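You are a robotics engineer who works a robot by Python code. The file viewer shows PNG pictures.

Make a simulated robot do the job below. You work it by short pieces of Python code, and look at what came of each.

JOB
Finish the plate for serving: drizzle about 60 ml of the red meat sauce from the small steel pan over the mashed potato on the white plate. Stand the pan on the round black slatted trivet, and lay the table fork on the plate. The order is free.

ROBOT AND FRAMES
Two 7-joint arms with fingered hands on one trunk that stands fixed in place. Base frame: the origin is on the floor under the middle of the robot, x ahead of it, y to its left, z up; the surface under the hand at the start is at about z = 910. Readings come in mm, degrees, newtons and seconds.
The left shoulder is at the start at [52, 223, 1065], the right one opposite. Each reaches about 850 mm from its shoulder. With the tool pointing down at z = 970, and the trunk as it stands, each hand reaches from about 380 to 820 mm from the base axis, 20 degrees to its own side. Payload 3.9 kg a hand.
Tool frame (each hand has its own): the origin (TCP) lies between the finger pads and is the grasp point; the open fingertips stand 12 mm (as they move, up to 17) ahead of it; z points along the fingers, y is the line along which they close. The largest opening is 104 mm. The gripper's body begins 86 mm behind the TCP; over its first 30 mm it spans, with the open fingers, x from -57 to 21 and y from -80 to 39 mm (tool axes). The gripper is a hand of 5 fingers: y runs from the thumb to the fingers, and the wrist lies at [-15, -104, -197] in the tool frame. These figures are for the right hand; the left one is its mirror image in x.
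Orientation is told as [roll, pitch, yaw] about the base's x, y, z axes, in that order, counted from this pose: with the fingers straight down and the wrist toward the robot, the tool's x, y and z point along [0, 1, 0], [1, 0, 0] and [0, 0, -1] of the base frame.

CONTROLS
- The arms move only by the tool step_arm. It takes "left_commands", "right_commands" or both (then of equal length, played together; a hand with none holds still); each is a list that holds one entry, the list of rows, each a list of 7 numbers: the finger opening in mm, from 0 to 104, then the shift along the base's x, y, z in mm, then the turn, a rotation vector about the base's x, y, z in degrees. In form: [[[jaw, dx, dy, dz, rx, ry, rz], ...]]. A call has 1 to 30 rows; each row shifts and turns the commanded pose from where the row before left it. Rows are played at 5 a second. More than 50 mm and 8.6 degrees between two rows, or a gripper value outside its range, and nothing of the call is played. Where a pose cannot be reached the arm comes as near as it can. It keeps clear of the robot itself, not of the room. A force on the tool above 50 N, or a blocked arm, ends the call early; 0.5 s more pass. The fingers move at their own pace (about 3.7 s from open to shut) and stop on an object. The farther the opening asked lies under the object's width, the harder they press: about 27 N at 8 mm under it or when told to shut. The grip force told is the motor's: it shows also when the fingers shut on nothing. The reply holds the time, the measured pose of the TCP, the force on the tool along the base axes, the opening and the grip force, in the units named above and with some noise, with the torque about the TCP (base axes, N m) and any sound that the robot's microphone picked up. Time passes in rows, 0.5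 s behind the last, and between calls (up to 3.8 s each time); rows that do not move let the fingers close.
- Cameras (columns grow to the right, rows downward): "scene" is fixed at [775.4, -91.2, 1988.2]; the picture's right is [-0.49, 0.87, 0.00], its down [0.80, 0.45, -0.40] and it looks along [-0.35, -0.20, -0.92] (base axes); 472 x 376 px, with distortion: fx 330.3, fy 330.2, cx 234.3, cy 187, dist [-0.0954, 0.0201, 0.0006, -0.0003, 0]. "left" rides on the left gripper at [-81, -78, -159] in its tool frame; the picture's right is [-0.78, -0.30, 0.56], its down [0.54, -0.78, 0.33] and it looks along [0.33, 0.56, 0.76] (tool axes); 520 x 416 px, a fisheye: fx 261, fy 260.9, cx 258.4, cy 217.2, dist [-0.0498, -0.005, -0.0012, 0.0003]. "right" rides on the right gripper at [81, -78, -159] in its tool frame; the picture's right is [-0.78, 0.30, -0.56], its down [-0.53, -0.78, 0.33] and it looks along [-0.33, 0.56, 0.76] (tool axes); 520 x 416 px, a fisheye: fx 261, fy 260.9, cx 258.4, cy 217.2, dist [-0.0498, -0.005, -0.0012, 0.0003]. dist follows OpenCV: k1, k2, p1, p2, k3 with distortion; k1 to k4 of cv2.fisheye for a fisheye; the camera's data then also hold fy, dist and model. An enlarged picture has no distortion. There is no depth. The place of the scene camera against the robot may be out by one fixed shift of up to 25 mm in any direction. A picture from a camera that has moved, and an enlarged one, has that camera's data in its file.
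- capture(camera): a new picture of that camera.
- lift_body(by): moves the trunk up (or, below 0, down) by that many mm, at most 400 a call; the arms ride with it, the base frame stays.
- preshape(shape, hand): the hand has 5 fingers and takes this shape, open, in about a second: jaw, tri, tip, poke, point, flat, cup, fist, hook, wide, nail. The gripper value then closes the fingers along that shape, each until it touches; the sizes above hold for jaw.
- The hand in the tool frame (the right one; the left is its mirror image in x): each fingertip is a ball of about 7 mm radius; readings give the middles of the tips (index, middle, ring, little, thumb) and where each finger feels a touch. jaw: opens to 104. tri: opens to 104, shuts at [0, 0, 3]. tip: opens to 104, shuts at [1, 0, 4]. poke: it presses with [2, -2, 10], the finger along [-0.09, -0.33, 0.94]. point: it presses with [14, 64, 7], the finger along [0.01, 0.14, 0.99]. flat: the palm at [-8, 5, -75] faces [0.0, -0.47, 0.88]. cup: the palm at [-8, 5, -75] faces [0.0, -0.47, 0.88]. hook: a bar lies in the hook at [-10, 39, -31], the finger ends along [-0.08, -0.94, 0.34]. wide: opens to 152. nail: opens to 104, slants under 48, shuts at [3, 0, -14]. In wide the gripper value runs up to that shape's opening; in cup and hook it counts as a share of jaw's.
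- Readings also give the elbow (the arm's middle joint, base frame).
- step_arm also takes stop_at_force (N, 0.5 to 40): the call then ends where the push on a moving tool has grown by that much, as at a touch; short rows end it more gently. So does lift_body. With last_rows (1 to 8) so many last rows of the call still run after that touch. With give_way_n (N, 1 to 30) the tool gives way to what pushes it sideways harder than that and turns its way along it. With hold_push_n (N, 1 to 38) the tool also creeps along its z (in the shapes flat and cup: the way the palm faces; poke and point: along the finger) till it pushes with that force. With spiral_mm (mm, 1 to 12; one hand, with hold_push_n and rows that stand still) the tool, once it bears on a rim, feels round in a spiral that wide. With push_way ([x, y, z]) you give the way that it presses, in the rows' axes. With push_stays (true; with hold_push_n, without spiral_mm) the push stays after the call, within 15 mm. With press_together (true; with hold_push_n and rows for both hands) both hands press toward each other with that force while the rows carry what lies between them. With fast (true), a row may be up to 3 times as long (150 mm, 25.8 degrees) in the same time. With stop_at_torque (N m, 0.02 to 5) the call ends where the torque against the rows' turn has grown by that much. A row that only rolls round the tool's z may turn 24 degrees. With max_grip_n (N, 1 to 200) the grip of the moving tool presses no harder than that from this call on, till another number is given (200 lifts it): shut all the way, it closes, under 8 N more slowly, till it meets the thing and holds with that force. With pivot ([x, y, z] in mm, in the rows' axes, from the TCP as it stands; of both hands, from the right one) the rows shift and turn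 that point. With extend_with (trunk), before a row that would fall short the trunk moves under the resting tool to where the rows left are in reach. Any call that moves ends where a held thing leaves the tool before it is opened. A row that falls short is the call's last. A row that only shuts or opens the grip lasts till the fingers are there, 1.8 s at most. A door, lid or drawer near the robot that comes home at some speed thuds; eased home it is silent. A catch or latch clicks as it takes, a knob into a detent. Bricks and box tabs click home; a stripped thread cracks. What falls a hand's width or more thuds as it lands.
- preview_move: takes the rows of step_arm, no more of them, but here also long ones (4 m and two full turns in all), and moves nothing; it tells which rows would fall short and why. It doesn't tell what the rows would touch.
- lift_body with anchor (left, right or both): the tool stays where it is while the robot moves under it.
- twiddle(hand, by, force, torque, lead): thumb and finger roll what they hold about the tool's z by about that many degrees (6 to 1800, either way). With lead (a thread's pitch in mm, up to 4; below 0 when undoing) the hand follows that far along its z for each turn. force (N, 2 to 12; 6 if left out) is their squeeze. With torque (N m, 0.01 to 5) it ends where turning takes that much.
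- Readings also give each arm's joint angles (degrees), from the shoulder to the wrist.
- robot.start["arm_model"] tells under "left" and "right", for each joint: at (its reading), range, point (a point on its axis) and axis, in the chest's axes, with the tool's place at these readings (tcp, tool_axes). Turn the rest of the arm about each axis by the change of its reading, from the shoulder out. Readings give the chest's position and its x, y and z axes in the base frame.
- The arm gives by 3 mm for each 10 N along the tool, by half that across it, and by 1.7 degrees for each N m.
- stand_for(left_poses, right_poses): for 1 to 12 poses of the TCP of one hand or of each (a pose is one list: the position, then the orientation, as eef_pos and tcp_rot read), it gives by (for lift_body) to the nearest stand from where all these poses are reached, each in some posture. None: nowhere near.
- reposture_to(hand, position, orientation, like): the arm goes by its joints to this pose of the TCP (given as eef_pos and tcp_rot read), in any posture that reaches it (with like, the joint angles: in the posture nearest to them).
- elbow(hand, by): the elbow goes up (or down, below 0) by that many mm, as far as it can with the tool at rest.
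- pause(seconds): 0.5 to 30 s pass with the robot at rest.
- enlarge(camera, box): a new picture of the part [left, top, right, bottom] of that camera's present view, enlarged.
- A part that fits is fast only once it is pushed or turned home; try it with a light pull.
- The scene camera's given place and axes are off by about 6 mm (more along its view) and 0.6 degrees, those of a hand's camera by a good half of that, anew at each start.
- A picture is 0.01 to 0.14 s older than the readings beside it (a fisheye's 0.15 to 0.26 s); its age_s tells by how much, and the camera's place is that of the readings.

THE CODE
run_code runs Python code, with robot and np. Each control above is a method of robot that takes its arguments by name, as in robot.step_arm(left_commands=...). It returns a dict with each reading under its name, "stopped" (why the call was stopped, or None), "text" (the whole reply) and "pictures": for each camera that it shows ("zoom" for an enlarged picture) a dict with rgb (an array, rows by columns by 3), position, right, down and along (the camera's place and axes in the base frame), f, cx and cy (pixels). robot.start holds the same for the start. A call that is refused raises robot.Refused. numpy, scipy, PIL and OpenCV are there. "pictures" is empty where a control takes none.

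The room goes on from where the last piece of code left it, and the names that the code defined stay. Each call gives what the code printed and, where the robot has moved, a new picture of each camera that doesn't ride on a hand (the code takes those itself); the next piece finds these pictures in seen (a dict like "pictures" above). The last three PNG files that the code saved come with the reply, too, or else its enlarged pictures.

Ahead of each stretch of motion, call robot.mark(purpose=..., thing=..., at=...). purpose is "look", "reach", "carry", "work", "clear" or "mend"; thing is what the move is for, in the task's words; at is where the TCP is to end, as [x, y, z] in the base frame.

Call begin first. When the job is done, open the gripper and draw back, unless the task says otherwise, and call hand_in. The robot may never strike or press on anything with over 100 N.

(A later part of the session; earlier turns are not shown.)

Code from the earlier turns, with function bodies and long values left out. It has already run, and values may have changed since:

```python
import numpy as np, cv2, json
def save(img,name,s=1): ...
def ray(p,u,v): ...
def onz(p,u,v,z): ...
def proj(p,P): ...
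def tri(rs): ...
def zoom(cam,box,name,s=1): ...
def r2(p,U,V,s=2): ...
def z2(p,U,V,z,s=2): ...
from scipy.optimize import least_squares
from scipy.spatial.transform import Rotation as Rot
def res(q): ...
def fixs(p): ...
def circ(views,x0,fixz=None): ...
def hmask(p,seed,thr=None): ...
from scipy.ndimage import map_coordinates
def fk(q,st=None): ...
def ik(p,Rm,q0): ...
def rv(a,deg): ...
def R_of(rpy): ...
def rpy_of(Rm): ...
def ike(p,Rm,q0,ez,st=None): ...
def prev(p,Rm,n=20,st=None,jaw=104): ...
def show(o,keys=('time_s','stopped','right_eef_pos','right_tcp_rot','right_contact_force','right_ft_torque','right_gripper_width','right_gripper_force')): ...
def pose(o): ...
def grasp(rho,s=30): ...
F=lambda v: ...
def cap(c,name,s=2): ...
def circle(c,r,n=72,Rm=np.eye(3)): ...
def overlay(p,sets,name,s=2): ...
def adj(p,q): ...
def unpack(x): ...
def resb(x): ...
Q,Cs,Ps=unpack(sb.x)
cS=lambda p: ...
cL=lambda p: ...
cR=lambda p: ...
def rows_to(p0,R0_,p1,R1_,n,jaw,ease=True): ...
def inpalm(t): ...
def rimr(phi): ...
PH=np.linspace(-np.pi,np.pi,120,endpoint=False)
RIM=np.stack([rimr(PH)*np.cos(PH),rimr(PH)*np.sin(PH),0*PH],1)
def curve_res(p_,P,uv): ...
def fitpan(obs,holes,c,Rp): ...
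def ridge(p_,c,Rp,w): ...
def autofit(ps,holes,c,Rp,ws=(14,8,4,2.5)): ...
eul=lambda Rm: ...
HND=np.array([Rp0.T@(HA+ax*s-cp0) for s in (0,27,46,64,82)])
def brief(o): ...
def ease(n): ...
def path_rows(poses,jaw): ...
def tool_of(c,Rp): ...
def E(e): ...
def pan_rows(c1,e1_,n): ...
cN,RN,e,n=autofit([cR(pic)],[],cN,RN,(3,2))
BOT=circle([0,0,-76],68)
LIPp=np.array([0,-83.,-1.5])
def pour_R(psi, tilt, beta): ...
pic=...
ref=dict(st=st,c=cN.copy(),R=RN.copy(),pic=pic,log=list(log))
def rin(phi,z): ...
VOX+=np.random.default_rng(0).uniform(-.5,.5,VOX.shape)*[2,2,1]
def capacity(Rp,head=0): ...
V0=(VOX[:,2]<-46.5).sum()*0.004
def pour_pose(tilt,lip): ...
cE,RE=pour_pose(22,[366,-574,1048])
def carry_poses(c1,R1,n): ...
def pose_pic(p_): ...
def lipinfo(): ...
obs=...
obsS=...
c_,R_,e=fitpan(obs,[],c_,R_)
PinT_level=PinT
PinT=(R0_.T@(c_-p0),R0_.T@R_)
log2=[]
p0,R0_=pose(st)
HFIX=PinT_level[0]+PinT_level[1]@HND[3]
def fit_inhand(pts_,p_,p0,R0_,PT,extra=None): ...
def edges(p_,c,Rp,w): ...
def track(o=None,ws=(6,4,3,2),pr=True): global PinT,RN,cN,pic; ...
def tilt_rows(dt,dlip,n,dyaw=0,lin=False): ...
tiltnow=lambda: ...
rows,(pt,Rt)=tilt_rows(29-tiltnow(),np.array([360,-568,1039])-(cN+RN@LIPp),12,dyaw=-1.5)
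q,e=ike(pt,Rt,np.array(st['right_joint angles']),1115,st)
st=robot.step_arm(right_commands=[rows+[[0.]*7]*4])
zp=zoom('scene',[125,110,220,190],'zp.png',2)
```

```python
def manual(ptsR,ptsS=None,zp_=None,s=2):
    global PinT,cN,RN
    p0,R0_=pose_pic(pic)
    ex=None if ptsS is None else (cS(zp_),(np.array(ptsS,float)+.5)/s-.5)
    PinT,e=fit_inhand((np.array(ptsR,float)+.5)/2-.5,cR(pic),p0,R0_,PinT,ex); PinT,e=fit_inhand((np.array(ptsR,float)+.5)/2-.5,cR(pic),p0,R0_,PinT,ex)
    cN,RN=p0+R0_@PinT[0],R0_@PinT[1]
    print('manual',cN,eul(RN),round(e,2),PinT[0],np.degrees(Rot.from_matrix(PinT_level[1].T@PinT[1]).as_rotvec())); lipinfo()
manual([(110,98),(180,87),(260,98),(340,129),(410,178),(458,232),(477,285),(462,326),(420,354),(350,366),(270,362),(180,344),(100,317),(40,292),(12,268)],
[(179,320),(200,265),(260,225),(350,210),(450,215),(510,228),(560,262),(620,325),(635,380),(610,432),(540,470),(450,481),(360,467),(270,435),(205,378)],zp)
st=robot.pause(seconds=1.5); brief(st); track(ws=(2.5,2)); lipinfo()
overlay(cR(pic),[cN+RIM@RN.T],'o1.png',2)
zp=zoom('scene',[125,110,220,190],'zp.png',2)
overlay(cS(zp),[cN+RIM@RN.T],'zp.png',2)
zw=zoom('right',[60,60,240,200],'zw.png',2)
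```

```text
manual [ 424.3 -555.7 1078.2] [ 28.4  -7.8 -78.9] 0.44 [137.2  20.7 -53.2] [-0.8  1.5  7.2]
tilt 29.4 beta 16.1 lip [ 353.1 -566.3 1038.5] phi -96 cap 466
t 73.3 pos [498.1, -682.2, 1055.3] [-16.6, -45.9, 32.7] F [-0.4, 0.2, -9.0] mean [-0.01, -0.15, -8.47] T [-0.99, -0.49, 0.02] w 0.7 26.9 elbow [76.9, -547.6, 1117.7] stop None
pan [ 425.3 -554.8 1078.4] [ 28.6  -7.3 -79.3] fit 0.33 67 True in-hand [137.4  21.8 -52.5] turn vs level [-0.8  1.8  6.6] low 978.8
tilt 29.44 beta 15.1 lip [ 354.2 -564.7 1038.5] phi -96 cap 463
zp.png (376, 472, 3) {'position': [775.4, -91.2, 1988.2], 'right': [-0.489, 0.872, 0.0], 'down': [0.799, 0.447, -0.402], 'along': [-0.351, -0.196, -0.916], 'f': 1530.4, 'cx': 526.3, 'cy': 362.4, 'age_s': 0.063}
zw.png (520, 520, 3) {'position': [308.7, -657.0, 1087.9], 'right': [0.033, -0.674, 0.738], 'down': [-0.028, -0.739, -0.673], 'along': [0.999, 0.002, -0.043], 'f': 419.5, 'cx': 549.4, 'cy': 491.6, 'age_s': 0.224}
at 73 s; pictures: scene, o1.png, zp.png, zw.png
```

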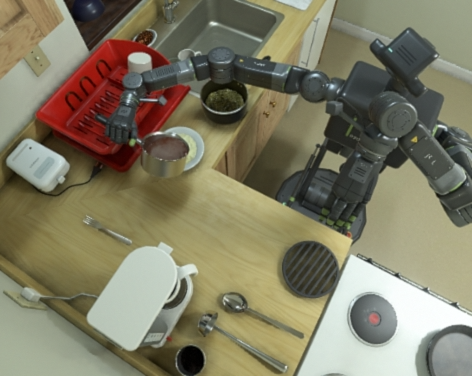

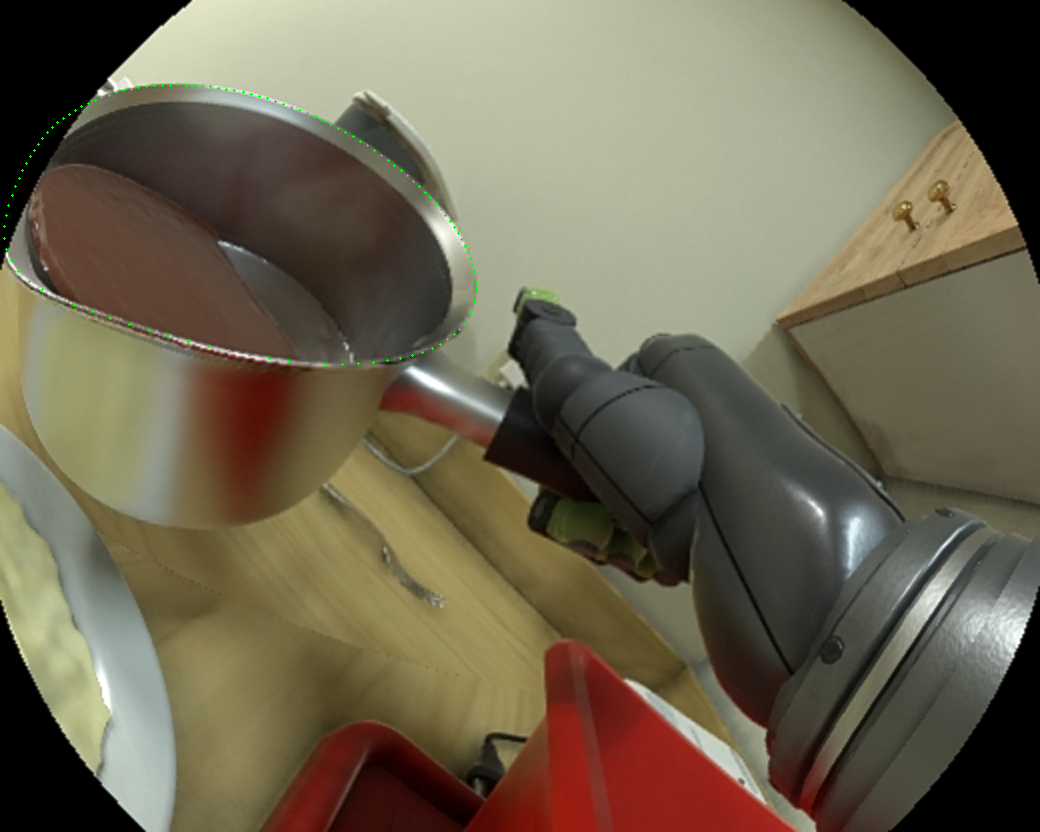

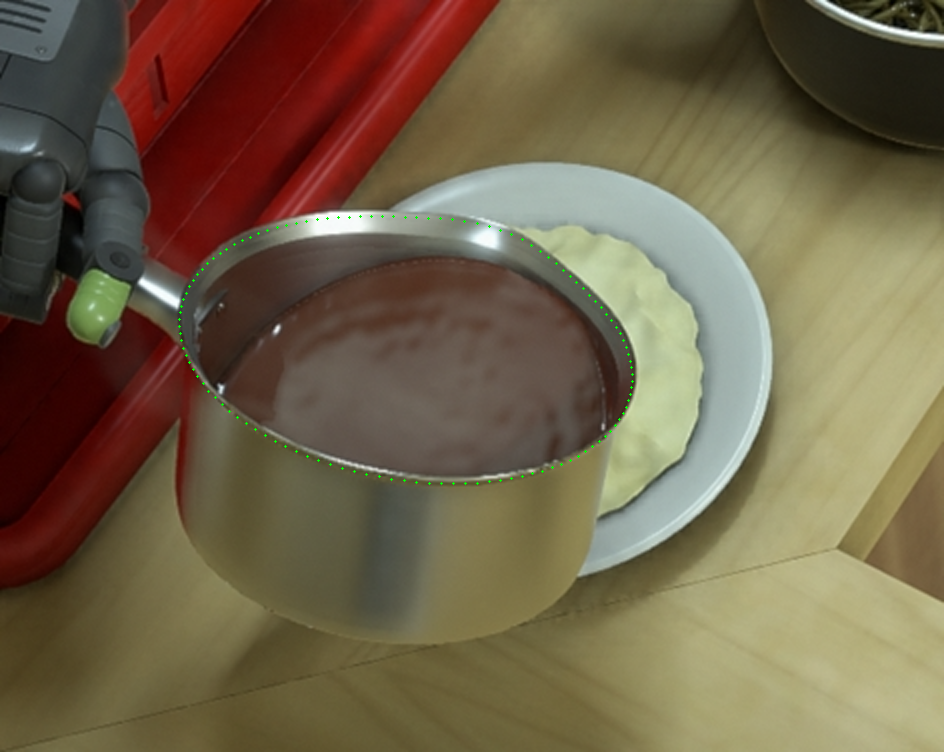

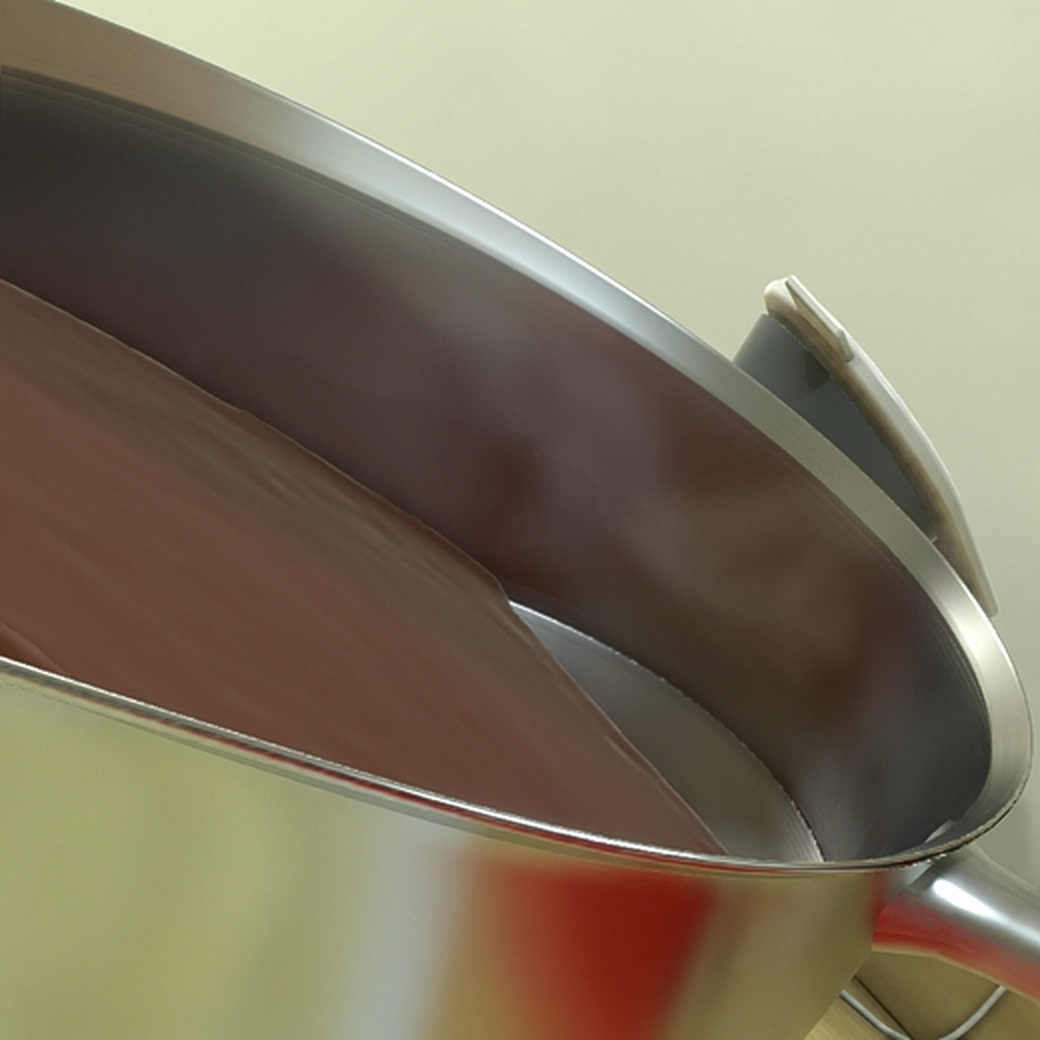

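```python
def wallhit(p_,U,V,c,Rp,s=2):
    o,d=r2(p_,U,V,s); o=Rp.T@(o-c); d=Rp.T@d; r=71.
    for _ in range(8):
        a=d[0]**2+d[1]**2;b=o[0]*d[0]+o[1]*d[1];cc=o[0]**2+o[1]**2-r*r
        t=(-b+np.sqrt(max(b*b-a*cc,0)))/a; P=o+t*d
        r=0.5*r+0.5*(70.3+(P[2]+46.5)*(73.2-70.3)/46.5+(rimr(np.arctan2(P[1],P[0]))-74.9)*np.clip((P[2]+35)/35,0,1)**2)
    return P
print('level ref',[round(float((ref['R']@wallhit(cR(ref['z']),*uv,ref['c'],ref['R']))[2]),1) for uv in [(30,450),(130,429),(230,424),(350,440),(470,470),(610,532),(695,584),(800,668),(880,790)]])
print('now wall',[round(float((RN@wallhit(cR(zw),*uv,cN,RN))[2]),1) for uv in [(2,279),(120,341),(250,412),(400,505),(495,576)]], 'lip',((RIM*.98)@RN[2]).min())
print('now raw',[round(float((RN@wallhit(cR(pic),*uv,cN,RN))[2]),1) for uv in [(45,172),(75,164),(120,175),(170,202)]])
fl=[wallhit(cR(zw),*uv,cN,RN) for uv in [(520,603),(635,661),(740,741),(800,815)]];print('floor edge',fl)
def floorhit(p_,U,V,c,Rp,z,s=2):
    o,d=r2(p_,U,V,s); o=Rp.T@(o-c); d=Rp.T@d; return o+d*(z-o[2])/d[2]
for z in (-68,-70,-72,-74): print(z,[round(float((RN@floorhit(cR(zw),*uv,cN,RN,z))[2]),1) for uv in [(540,641),(620,735),(715,845)]])
h=np.sort(VOX@RN[2])[int(V0/0.004)];print('model level',h)
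```

```text
level ref [-41.3, -39.2, -37.2, -35.9, -34.5, -34.6, -35.3, -36.6, -42.3]
now wall [-41.2, -40.9, -39.8, -38.3, -38.2] lip -39.09130709864097
now raw [-42.1, -41.5, -40.9, -40.3]
floor edge [array([-41.4,  55.1, -69.4]), array([-19.4,  66.1, -69.6]), array([ 10.1,  68.1, -69.8]), array([ 33.9,  59.9, -70.1])]
-68 [-40.7, -41.1, -41.5]
-70 [-41.4, -41.9, -42.3]
-72 [-42.2, -42.7, -43.0]
-74 [-42.9, -43.4, -43.8]
model level -41.77006344243314
at 73 s; pictures: none, as the robot has not moved
```

```python
plog=[]
def rec(o,dur):
    p0,R0_=pose(o); c=p0+R0_@PinT[0]; Rp=R0_@PinT[1]
    plog.append(dict(t=o['time_s'],F=(o.get('right_mean force') or o['right_contact_force'])[2],F1=o['right_contact_force'][2],dur=dur,T=o['right_ft_torque'],p=p0,c=c,R=Rp))
    print('t',o['time_s'],'Fz',plog[-1]['F'],'T',o['right_ft_torque'],'tilt',round(np.degrees(np.arccos(Rp[2,2])),2),'dy',round((c-p0)[1],1),'el',o['right_elbow'][2],'j5',o['right_joint angles'][4],o['stopped'] or '',[l for l in o['text'].split('\n') if not l.startswith(('left','right_','chest','trunk','time','right joints'))])
rec(st,1.5)
rows,_=tilt_rows(2.6,[4,-3,0],6)
st=robot.step_arm(right_commands=[rows]); track(ws=(3,2.5,2)); lipinfo(); rec(st,0.2)
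for i in range(3): st=robot.pause(seconds=0.5); rec(st,0.5)
track(ws=(2.5,2)); lipinfo()
overlay(cR(pic),[cN+RIM@RN.T],'o1.png',2)
zp=zoom('scene',[125,110,220,190],'zp.png',2)
```

```text
t 73.3 Fz -8.47 T [-0.99, -0.49, 0.02] tilt 29.58 dy 127.4 el 1117.7 j5 166.0  []
pan [ 424.7 -560.2 1079.1] [ 30.9  -7.9 -79. ] fit 0.44 70 True in-hand [138.   20.9 -53.4] turn vs level [-0.8  2.   7.1] low 978.7
tilt 31.77 beta 15.2 lip [ 355.3 -570.8 1036.4] phi -96 cap 409
t 74.9 Fz -8.9 T [-0.97, -0.51, 0.01] tilt 32.01 dy 127.4 el 1098.5 j5 158.1  []
t 75.4 Fz -8.41 T [-0.91, -0.44, -0.01] tilt 32.01 dy 127.4 el 1098.5 j5 158.1  []
t 75.9 Fz -8.43 T [-0.92, -0.49, 0.02] tilt 32.01 dy 127.4 el 1098.5 j5 158.1  []
t 76.4 Fz -8.74 T [-0.98, -0.49, -0.03] tilt 32.01 dy 127.4 el 1098.5 j5 158.1  []
pan [ 424.9 -559.9 1079.4] [ 30.9  -7.9 -79.1] fit 0.41 71 True in-hand [138.2  21.2 -53.2] turn vs level [-0.8  2.1  7.1] low 979.0
tilt 31.79 beta 15.1 lip [ 355.5 -570.5 1036.7] phi -96 cap 409
zp.png (376, 472, 3) {'position': [775.4, -91.2, 1988.2], 'right': [-0.489, 0.872, 0.0], 'down': [0.799, 0.447, -0.402], 'along': [-0.351, -0.196, -0.916], 'f': 1530.4, 'cx': 526.3, 'cy': 362.4, 'age_s': 0.097}
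at 76 s; pictures: scene, o1.png, zp.png
```

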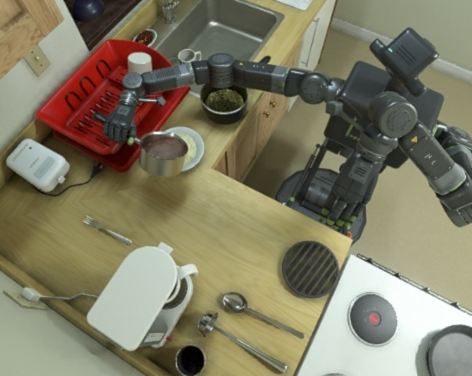

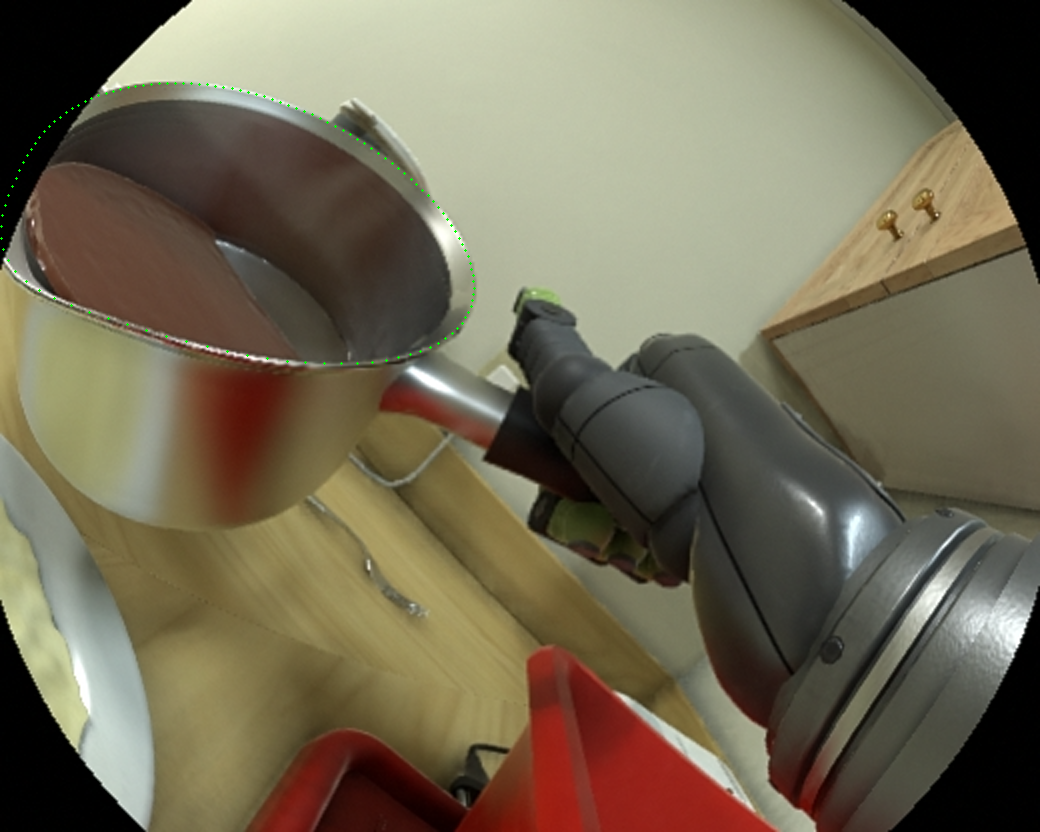

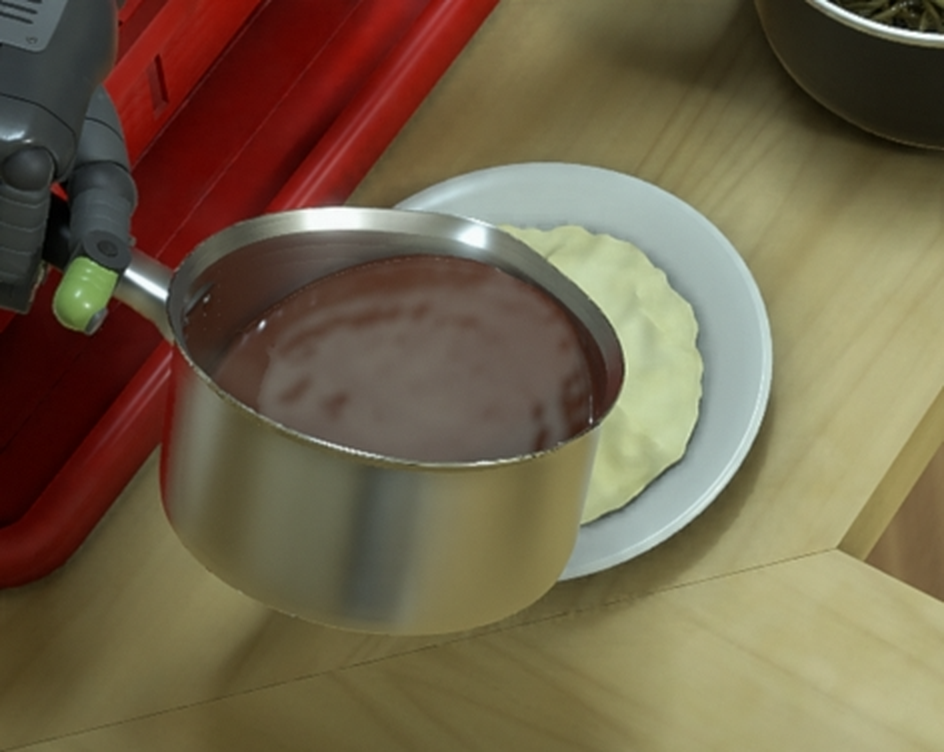

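```python
def stepT(dt,dl,n=6,w=3):
    global st,zp
    rows,_=tilt_rows(dt,dl,n)
    st=robot.step_arm(right_commands=[rows]); track(ws=(3,2.5,2),pr=False); rec(st,0.2)
    for i in range(w): st=robot.pause(seconds=0.5); rec(st,0.5)
    track(ws=(2.5,2)); lipinfo(); print('elbow',st['right_elbow'],'wrist',fk(np.array(st['right_joint angles']),st)[2][5])
    overlay(cR(pic),[cN+RIM@RN.T],'o1.png',2)
    zp=robot.enlarge(camera='scene',box=[135,115,215,180])['pictures']['zoom']; save(zp['rgb'],'zp.png',2)
stepT(2.5,[2,-3,1],w=2)
```

```text
t 78.2 Fz -8.8 T [-0.96, -0.54, -0.04] tilt 34.38 dy 127.4 el 1081.2 j5 147.7  []
t 78.7 Fz -8.58 T [-0.97, -0.53, -0.05] tilt 34.38 dy 127.4 el 1078.9 j5 147.7  []
t 79.2 Fz -8.59 T [-0.95, -0.5, 0.0] tilt 34.38 dy 127.4 el 1081.9 j5 147.7  []
pan [ 423.2 -561.2 1084.9] [ 33.3  -8.5 -78.8] fit 0.47 72 False in-hand [138.2  20.1 -54.5] turn vs level [-0.9  2.5  7.6] low 983.8
tilt 34.27 beta 15.1 lip [ 355.8 -572.7 1039.2] phi -96 cap 357
elbow [94.3, -539.9, 1081.9] wrist [ 297.3 -765.3 1111. ]
at 79 s; pictures: scene, o1.png, zp.png
```

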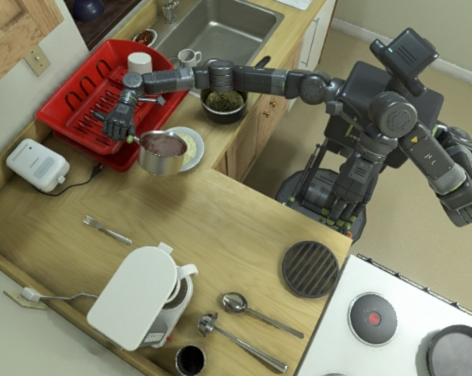

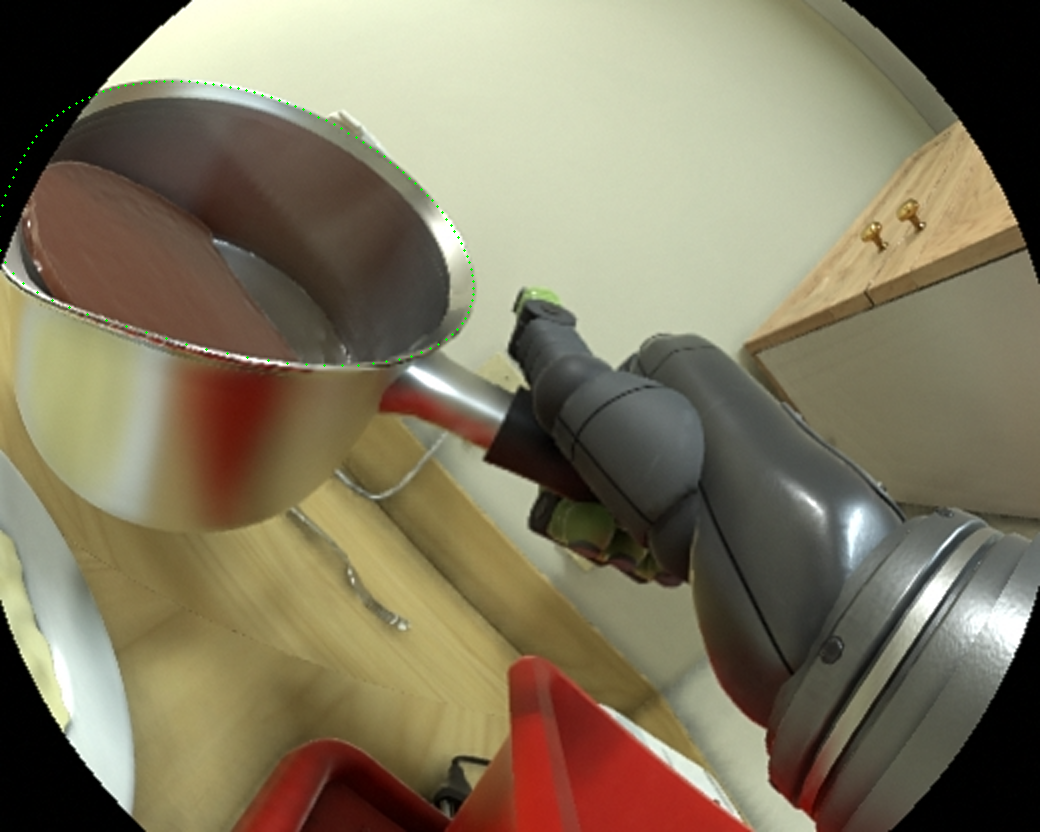

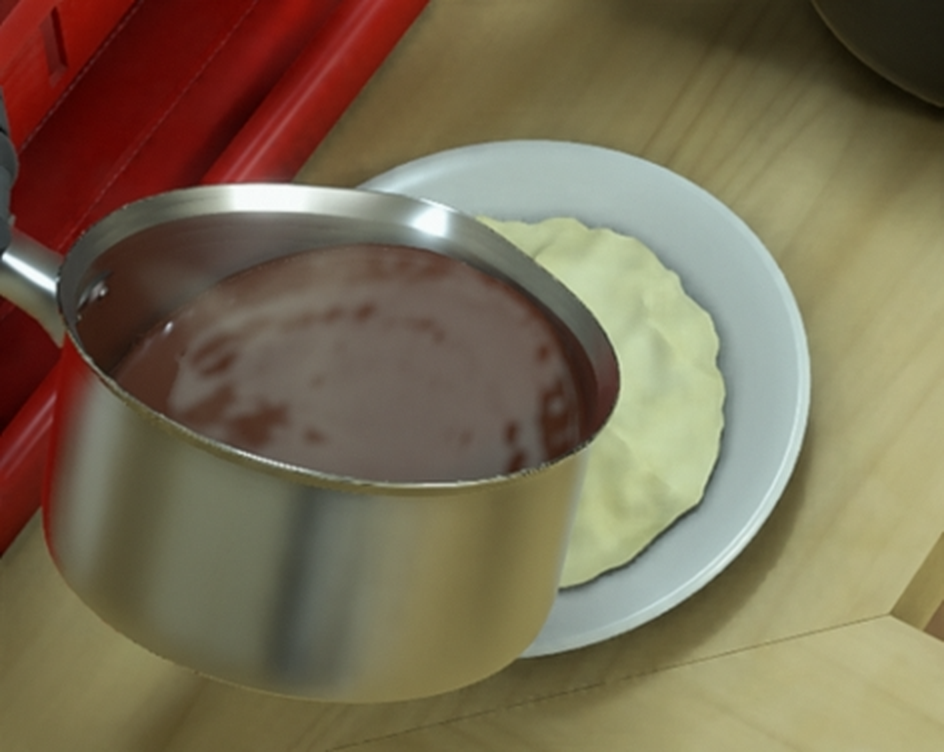

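```python
W0=8.45;T0x=-0.96
def lipview():
    z=robot.enlarge(camera='scene',box=[135,115,215,180])['pictures']['zoom']
    lip=cN+RN@np.array([-8,-82,0.]); ins=cN+RN@np.array([-6,-66,-22.]); a,b=proj(cS(z),[lip,ins])
    uv=a+(b-a)*np.linspace(0,1,20)[:,None]; im=cv2.GaussianBlur(z['rgb'].astype(np.float32),(0,0),0.8)
    red=map_coordinates(im[...,0]/(im[...,1]+1),uv.T[::-1],order=1)>1.12
    return z,int((~red).sum())
def loss(k):
    L_=plog[-k:]; f=(W0+np.mean([l['F'] for l in L_]))/0.0103; t=(np.mean([l['T'][0] for l in L_])-T0x)/0.127/0.0103
    return 0.55*f+0.45*t,f,t
frames=[]
def snap():
    z,g=lipview(); r=robot.capture(camera='right')['pictures']['right']; frames.append((st['time_s'],z,r)); return g
def sheet(fr,name):
    fr=fr[-8:]; tiles=[]
    for t,z,r in fr:
        a=np.hstack([z['rgb'][50:300,60:420],r['rgb'][30:280,0:250]]).copy(); cv2.putText(a,str(t),(5,18),0,.6,(255,255,255),2); tiles.append(a)
    if len(tiles)%2: tiles.append(tiles[0]*0)
    save(np.vstack([np.hstack(tiles[i:i+2]) for i in range(0,len(tiles),2)]),name)
def tiltback(dt=-16,n=6):
    global st
    rows,_=tilt_rows(dt,[0,4,12],n); st=robot.step_arm(right_commands=[rows]); rec(st,0.2); print('TILTED BACK')
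g0=snap();print('gap',g0); back=False
for k in range(3):
    rows,_=tilt_rows(1.0,[0.5,-1.5,0.3],2,lin=True)
    st=robot.step_arm(right_commands=[rows]); track(ws=(3,2.5,2),pr=False); rec(st,0.2); g=snap()
    st=robot.pause(seconds=0.5); rec(st,0.5); g=snap(); print('gap',g)
    if g<g0-2:
        for i in range(8):
            st=robot.pause(seconds=0.5); rec(st,0.5); g=snap(); print('gap',g,'loss',np.array(loss(3)))
            if loss(3)[0]>55: tiltback(); back=True; snap(); break
        break
lipinfo(); sheet(frames,'sheet.png'); save(frames[-1][1]['rgb'],'zp.png',2)
```

```text
gap 10
t 80.3 Fz -7.8 T [-0.99, -0.49, 0.01] tilt 34.97 dy 126.7 el 1074.4 j5 144.6  []
t 80.8 Fz -8.45 T [-0.93, -0.52, 0.01] tilt 34.97 dy 126.7 el 1074.4 j5 144.6  []
gap 15
t 82.5 Fz -8.8 T [-0.94, -0.54, -0.03] tilt 36.03 dy 126.5 el 1068.7 j5 140.6  []
t 83.5 Fz -8.18 T [-0.92, -0.54, 0.0] tilt 36.03 dy 126.5 el 1068.7 j5 140.6  []
gap 2
t 84.1 Fz -8.99 T [-0.96, -0.55, 0.0] tilt 36.03 dy 126.5 el 1068.7 j5 140.6  []
gap 1 loss [ -4.2 -20.1  15.3]
t 84.8 Fz -8.24 T [-0.92, -0.52, 0.0] tilt 36.03 dy 126.5 el 1068.7 j5 140.6  []
gap 1 loss [ 8.1 -1.9 20.4]
t 85.4 Fz -8.04 T [-0.94, -0.51, -0.01] tilt 36.03 dy 126.5 el 1068.7 j5 140.6  []
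gap 1 loss [ 8.3  2.6 15.3]
t 86.0 Fz -8.66 T [-0.95, -0.53, -0.01] tilt 36.03 dy 126.5 el 1068.7 j5 140.6  []
gap 2 loss [15.3 13.3 17.8]
t 86.7 Fz -8.47 T [-0.91, -0.53, -0.01] tilt 36.03 dy 126.5 el 1068.7 j5 140.6  []
gap 1 loss [12.4  5.8 20.4]
t 87.3 Fz -8.12 T [-0.91, -0.53, 0.02] tilt 36.03 dy 126.5 el 1068.7 j5 140.6  []
gap 2 loss [14.4  3.2 28. ]
t 88.0 Fz -8.15 T [-0.97, -0.53, 0.02] tilt 36.03 dy 126.5 el 1068.7 j5 140.6  []
gap 1 loss [21.2 19.7 22.9]
t 88.6 Fz -8.39 T [-0.92, -0.5, 0.02] tilt 36.03 dy 126.5 el 1068.7 j5 140.6  []
gap 2 loss [21.5 22.3 20.4]
tilt 35.93 beta 16.0 lip [ 354.5 -578.5 1039.3] phi -96 cap 327
at 89 s; pictures: scene, sheet.png, zp.png
```

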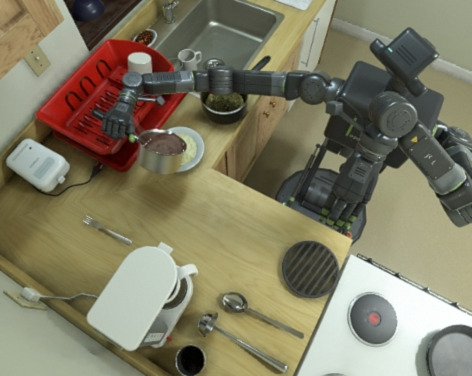

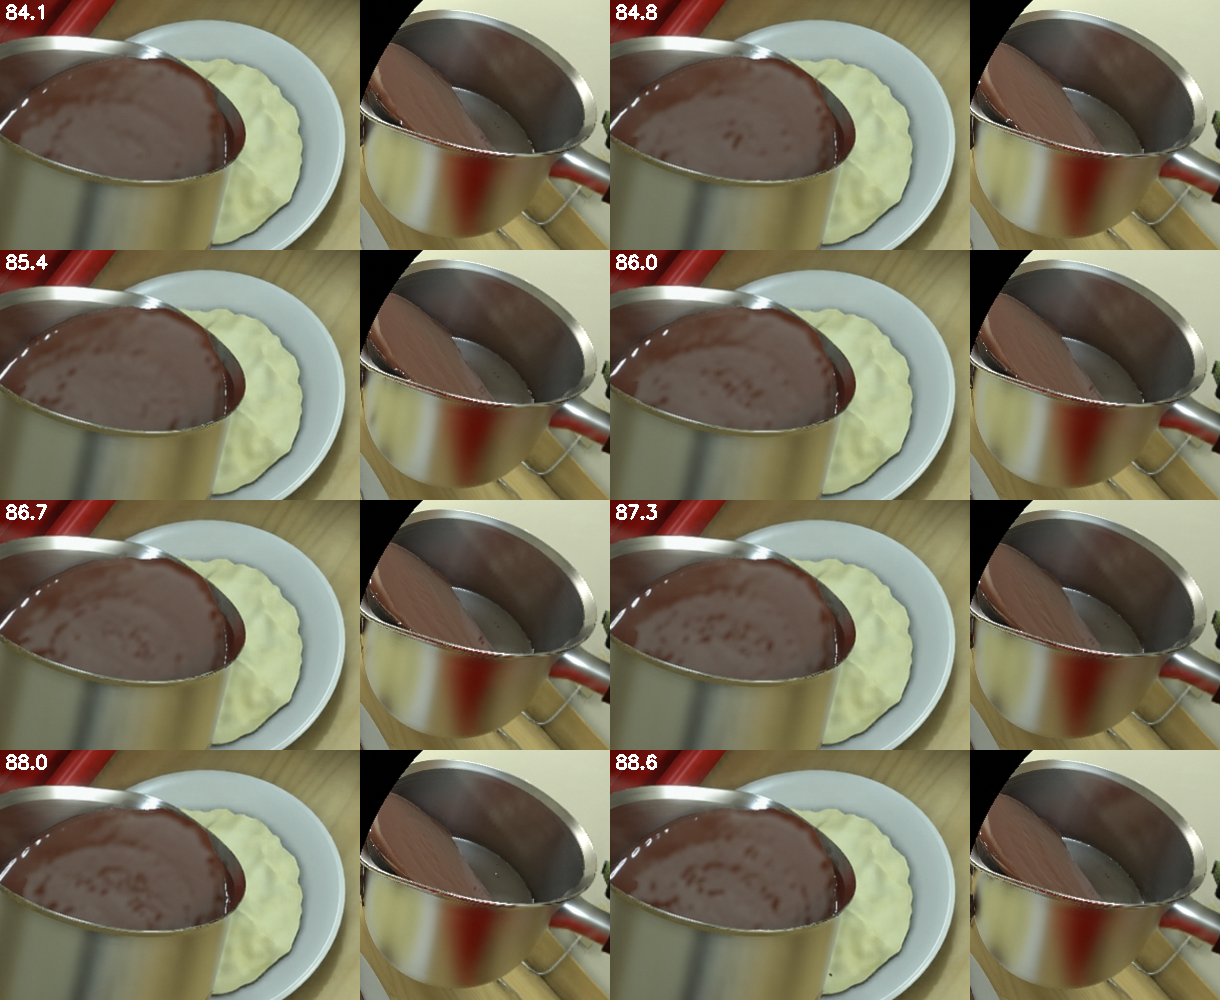

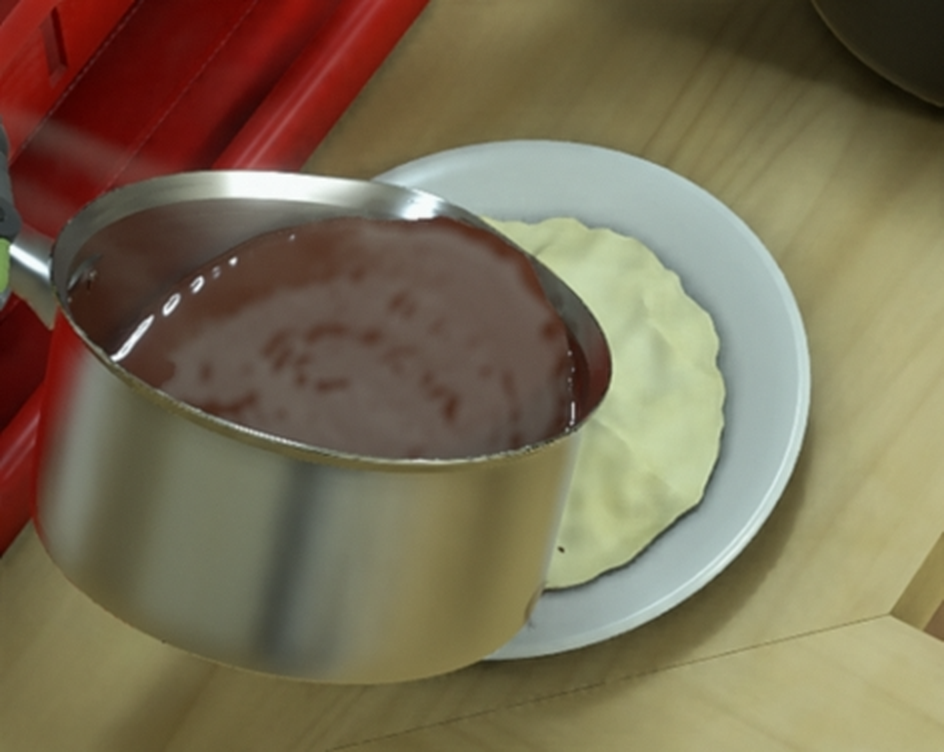

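```python
zw0=zw; c_zw0=plog[0]['c'];R_zw0=plog[0]['R']
st=robot.pause(seconds=0.5); rec(st,0.5)
track(ws=(3,2.5,2)); lipinfo()
zw1=zoom('right',[60,60,240,200],'zw.png',2)
overlay(cR(pic),[cN+RIM@RN.T,np.array([[354,-579,z] for z in range(945,1040,10)])],'o1.png',2.5)
g=snap(); save(frames[-1][1]['rgb'],'zp.png',2)
```

```text
t 93.1 Fz -8.56 T [-0.95, -0.52, 0.05] tilt 36.03 dy 126.5 el 1068.7 j5 140.6  []
pan [ 420.1 -565.9 1087.5] [ 35.1  -9.  -78.1] fit 0.33 76 True in-hand [138.5  18.6 -56. ] turn vs level [-1.   2.8  8.4] low 986.0
tilt 36.12 beta 15.4 lip [ 354.5 -578.6 1039.7] phi -96 cap 322
zw.png (520, 520, 3) {'position': [308.2, -667.7, 1083.6], 'right': [-0.057, -0.672, 0.739], 'down': [0.058, -0.741, -0.669], 'along': [0.997, 0.004, 0.081], 'f': 419.5, 'cx': 549.4, 'cy': 491.6, 'age_s': 0.199}
at 95 s; pictures: scene, zw.png, o1.png, zp.png
```

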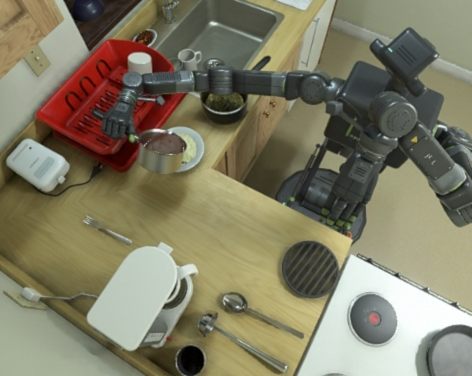

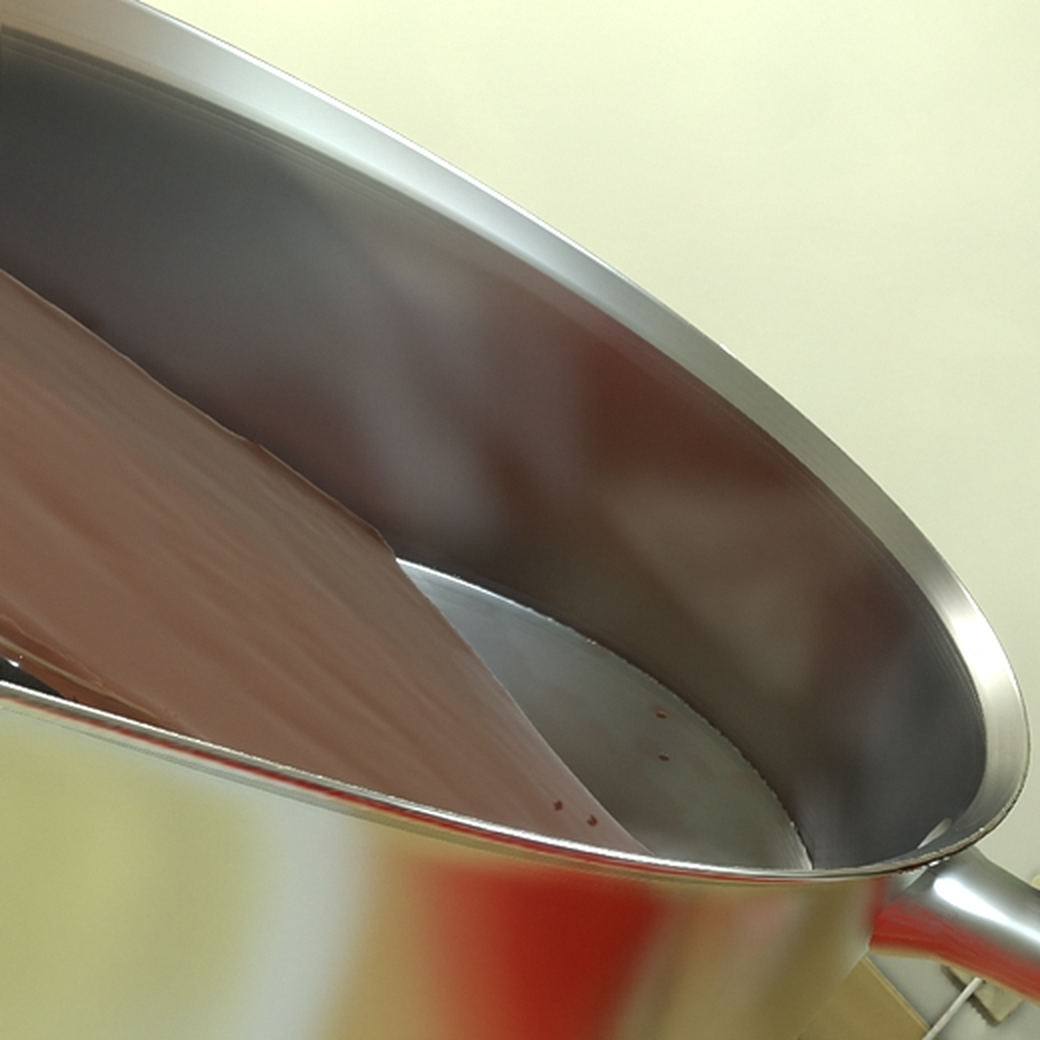

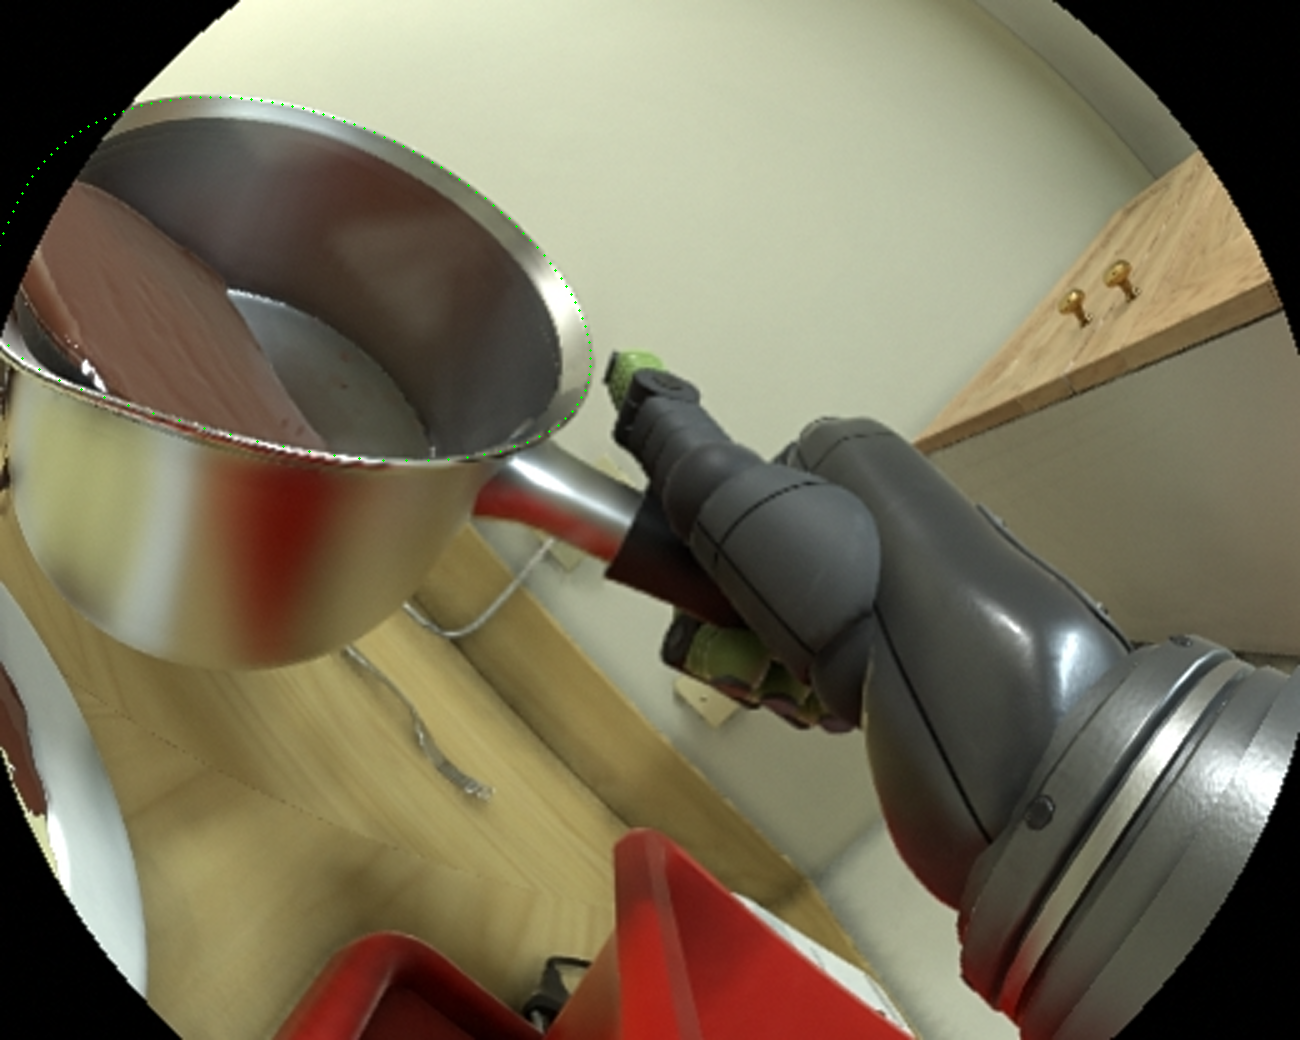

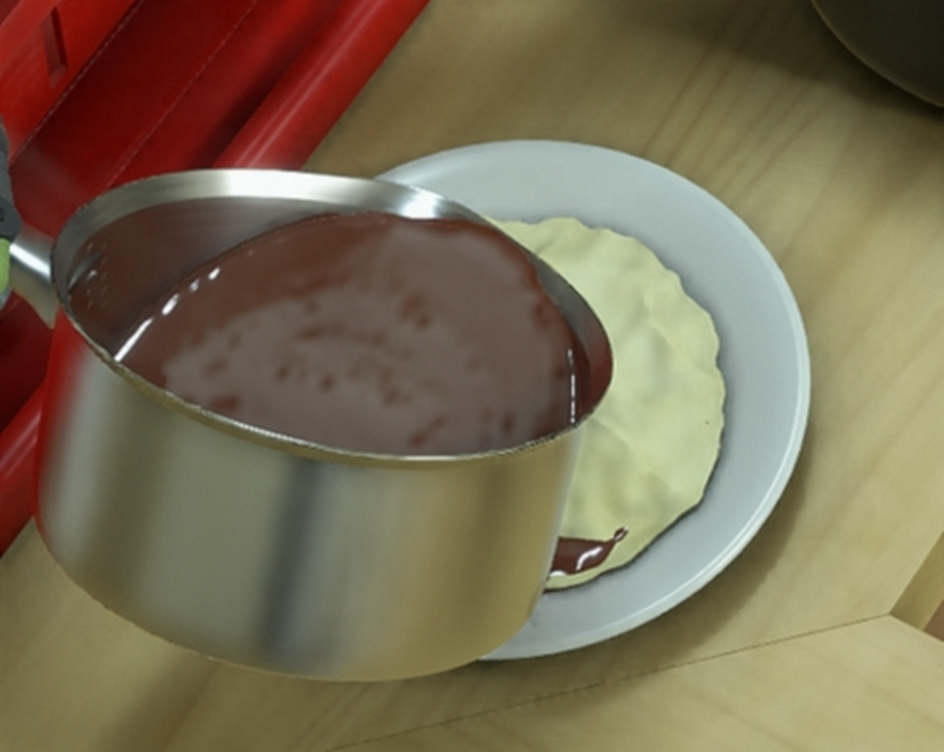

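```python
gx,gy,gz=np.meshgrid(np.arange(-74,75,2.),np.arange(-84,75,2.),np.arange(-70.5,0,1.),indexing='ij')
m=np.hypot(gx,gy)<70.3+(gz+46.5)*(73.2-70.3)/46.5+(rimr(np.arctan2(gy,gx))-74.9)*np.clip((gz+35)/35,0,1)**2
VOX=np.stack([gx[m],gy[m],gz[m]],1); VOX+=np.random.default_rng(0).uniform(-.5,.5,VOX.shape)*[2,2,1]
print('V0',(VOX[:,2]<-46.5).sum()*0.004)
def vol(P):
    P=np.array(P); A=np.c_[P[:,:2],np.ones(len(P))]; k=np.linalg.lstsq(A,P[:,2],rcond=None)[0]
    print('plane slope',round(np.degrees(np.arctan(np.hypot(*k[:2]))),1),'z0',round(k[2],1),'res',(A@k-P[:,2]))
    return (VOX[:,2]<VOX[:,:2]@k[:2]+k[2]).sum()*0.004
def scenefit(z_,c,Rp,uv,s=2):
    def f(x): return curve_res(cS(z_),c+np.r_[x,0]+RIM@Rp.T,(np.array(uv,float)+.5)/s-.5)
    r=least_squares(f,[0,0.]); return c+np.r_[r.x,0]
zA=frames[0][1]; lA=plog[7]; zB=frames[-1][1]
cA=scenefit(zA,lA['c'],lA['R'],[(57,285),(90,226),(160,194),(260,183),(380,191),(470,216),(540,262),(600,322),(620,380),(590,442),(500,480),(400,489),(280,468),(160,420),(85,357)])
cB=scenefit(zB,cN,RN,[(51,265),(85,210),(160,177),(250,169),(370,180),(460,203),(530,252),(590,312),(613,370),(585,422),(500,454),(400,459),(280,440),(160,393),(80,333)])
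PA=[wallhit(cR(zw0),*uv,c_zw0,R_zw0) for uv in [(2,279),(120,341),(250,412),(400,505)]]+[floorhit(cR(zw0),*uv,c_zw0,R_zw0,-70) for uv in [(540,641),(620,735),(715,845)]]+[wallhit(cS(zA),*uv,cA,lA['R']) for uv in [(125,355),(200,287),(300,251),(380,243),(450,256),(520,295),(570,350),(582,400)]]
PB=[wallhit(cR(zw1),*uv,cN,RN) for uv in [(2,270),(130,360),(255,443),(370,526)]]+[floorhit(cR(zw1),*uv,cN,RN,-70) for uv in [(430,602),(540,733),(645,848)]]+[wallhit(cS(zB),*uv,cB,RN) for uv in [(118,355),(200,273),(300,222),(370,210),(440,218),(535,262),(568,335),(576,400)]]
print('before',vol(PA),'now',vol(PB))
rows,_=tilt_rows(0,[-22,-4,2],10,dyaw=6)
st=robot.step_arm(right_commands=[rows]); track(ws=(3,2.5,2)); rec(st,0.2); lipinfo()
for i in range(4): st=robot.pause(seconds=0.5); rec(st,0.5)
print('loss',np.array(loss(6)),np.array(loss(12)))
overlay(cR(pic),[cN+RIM@RN.T],'o1.png',2)
g=snap(); save(frames[-1][1]['rgb'],'zp.png',2)
```

```text
V0 372.06
plane slope 28.2 z0 -47.9 res [-0.7 -0.6 -1.3 -2.4  1.4  1.7  1.9  0.  -3.1 -1.7  0.4  2.7  1.1 -1.1
  1.8]
plane slope 33.8 z0 -51.7 res [-1.9 -0.8 -1.3 -1.8  1.   1.5  0.8  2.2 -2.1 -3.5 -0.4  3.5 -3.5  0.7
  5.5]
before 372.032 now 347.004
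pan [ 394.1 -564.3 1089. ] [ 35.1  -9.3 -71.8] fit 0.26 69 True in-hand [138.2  18.2 -56.4] turn vs level [-1.3  2.8  8.5] low 987.5
t 101.2 Fz -8.1 T [-0.87, -0.61, 0.03] tilt 36.13 dy 116.9 el 1072.3 j5 135.9  []
tilt 36.17 beta 15.8 lip [ 330.3 -584.3 1041.2] phi -96 cap 289
t 102.2 Fz -8.28 T [-0.86, -0.64, 0.03] tilt 36.21 dy 116.9 el 1072.3 j5 136.0  []
t 102.7 Fz -8.48 T [-0.91, -0.65, 0.02] tilt 36.21 dy 116.9 el 1072.3 j5 136.0  []
t 103.2 Fz -8.11 T [-0.85, -0.65, 0.05] tilt 36.21 dy 116.9 el 1072.3 j5 136.0  []
t 103.8 Fz -8.36 T [-0.91, -0.63, -0.01] tilt 36.21 dy 116.9 el 1072.3 j5 136.0  []
loss [30.7 13.1 52.2] [23.8 13.6 36.3]
at 104 s; pictures: scene, o1.png, zp.png
```

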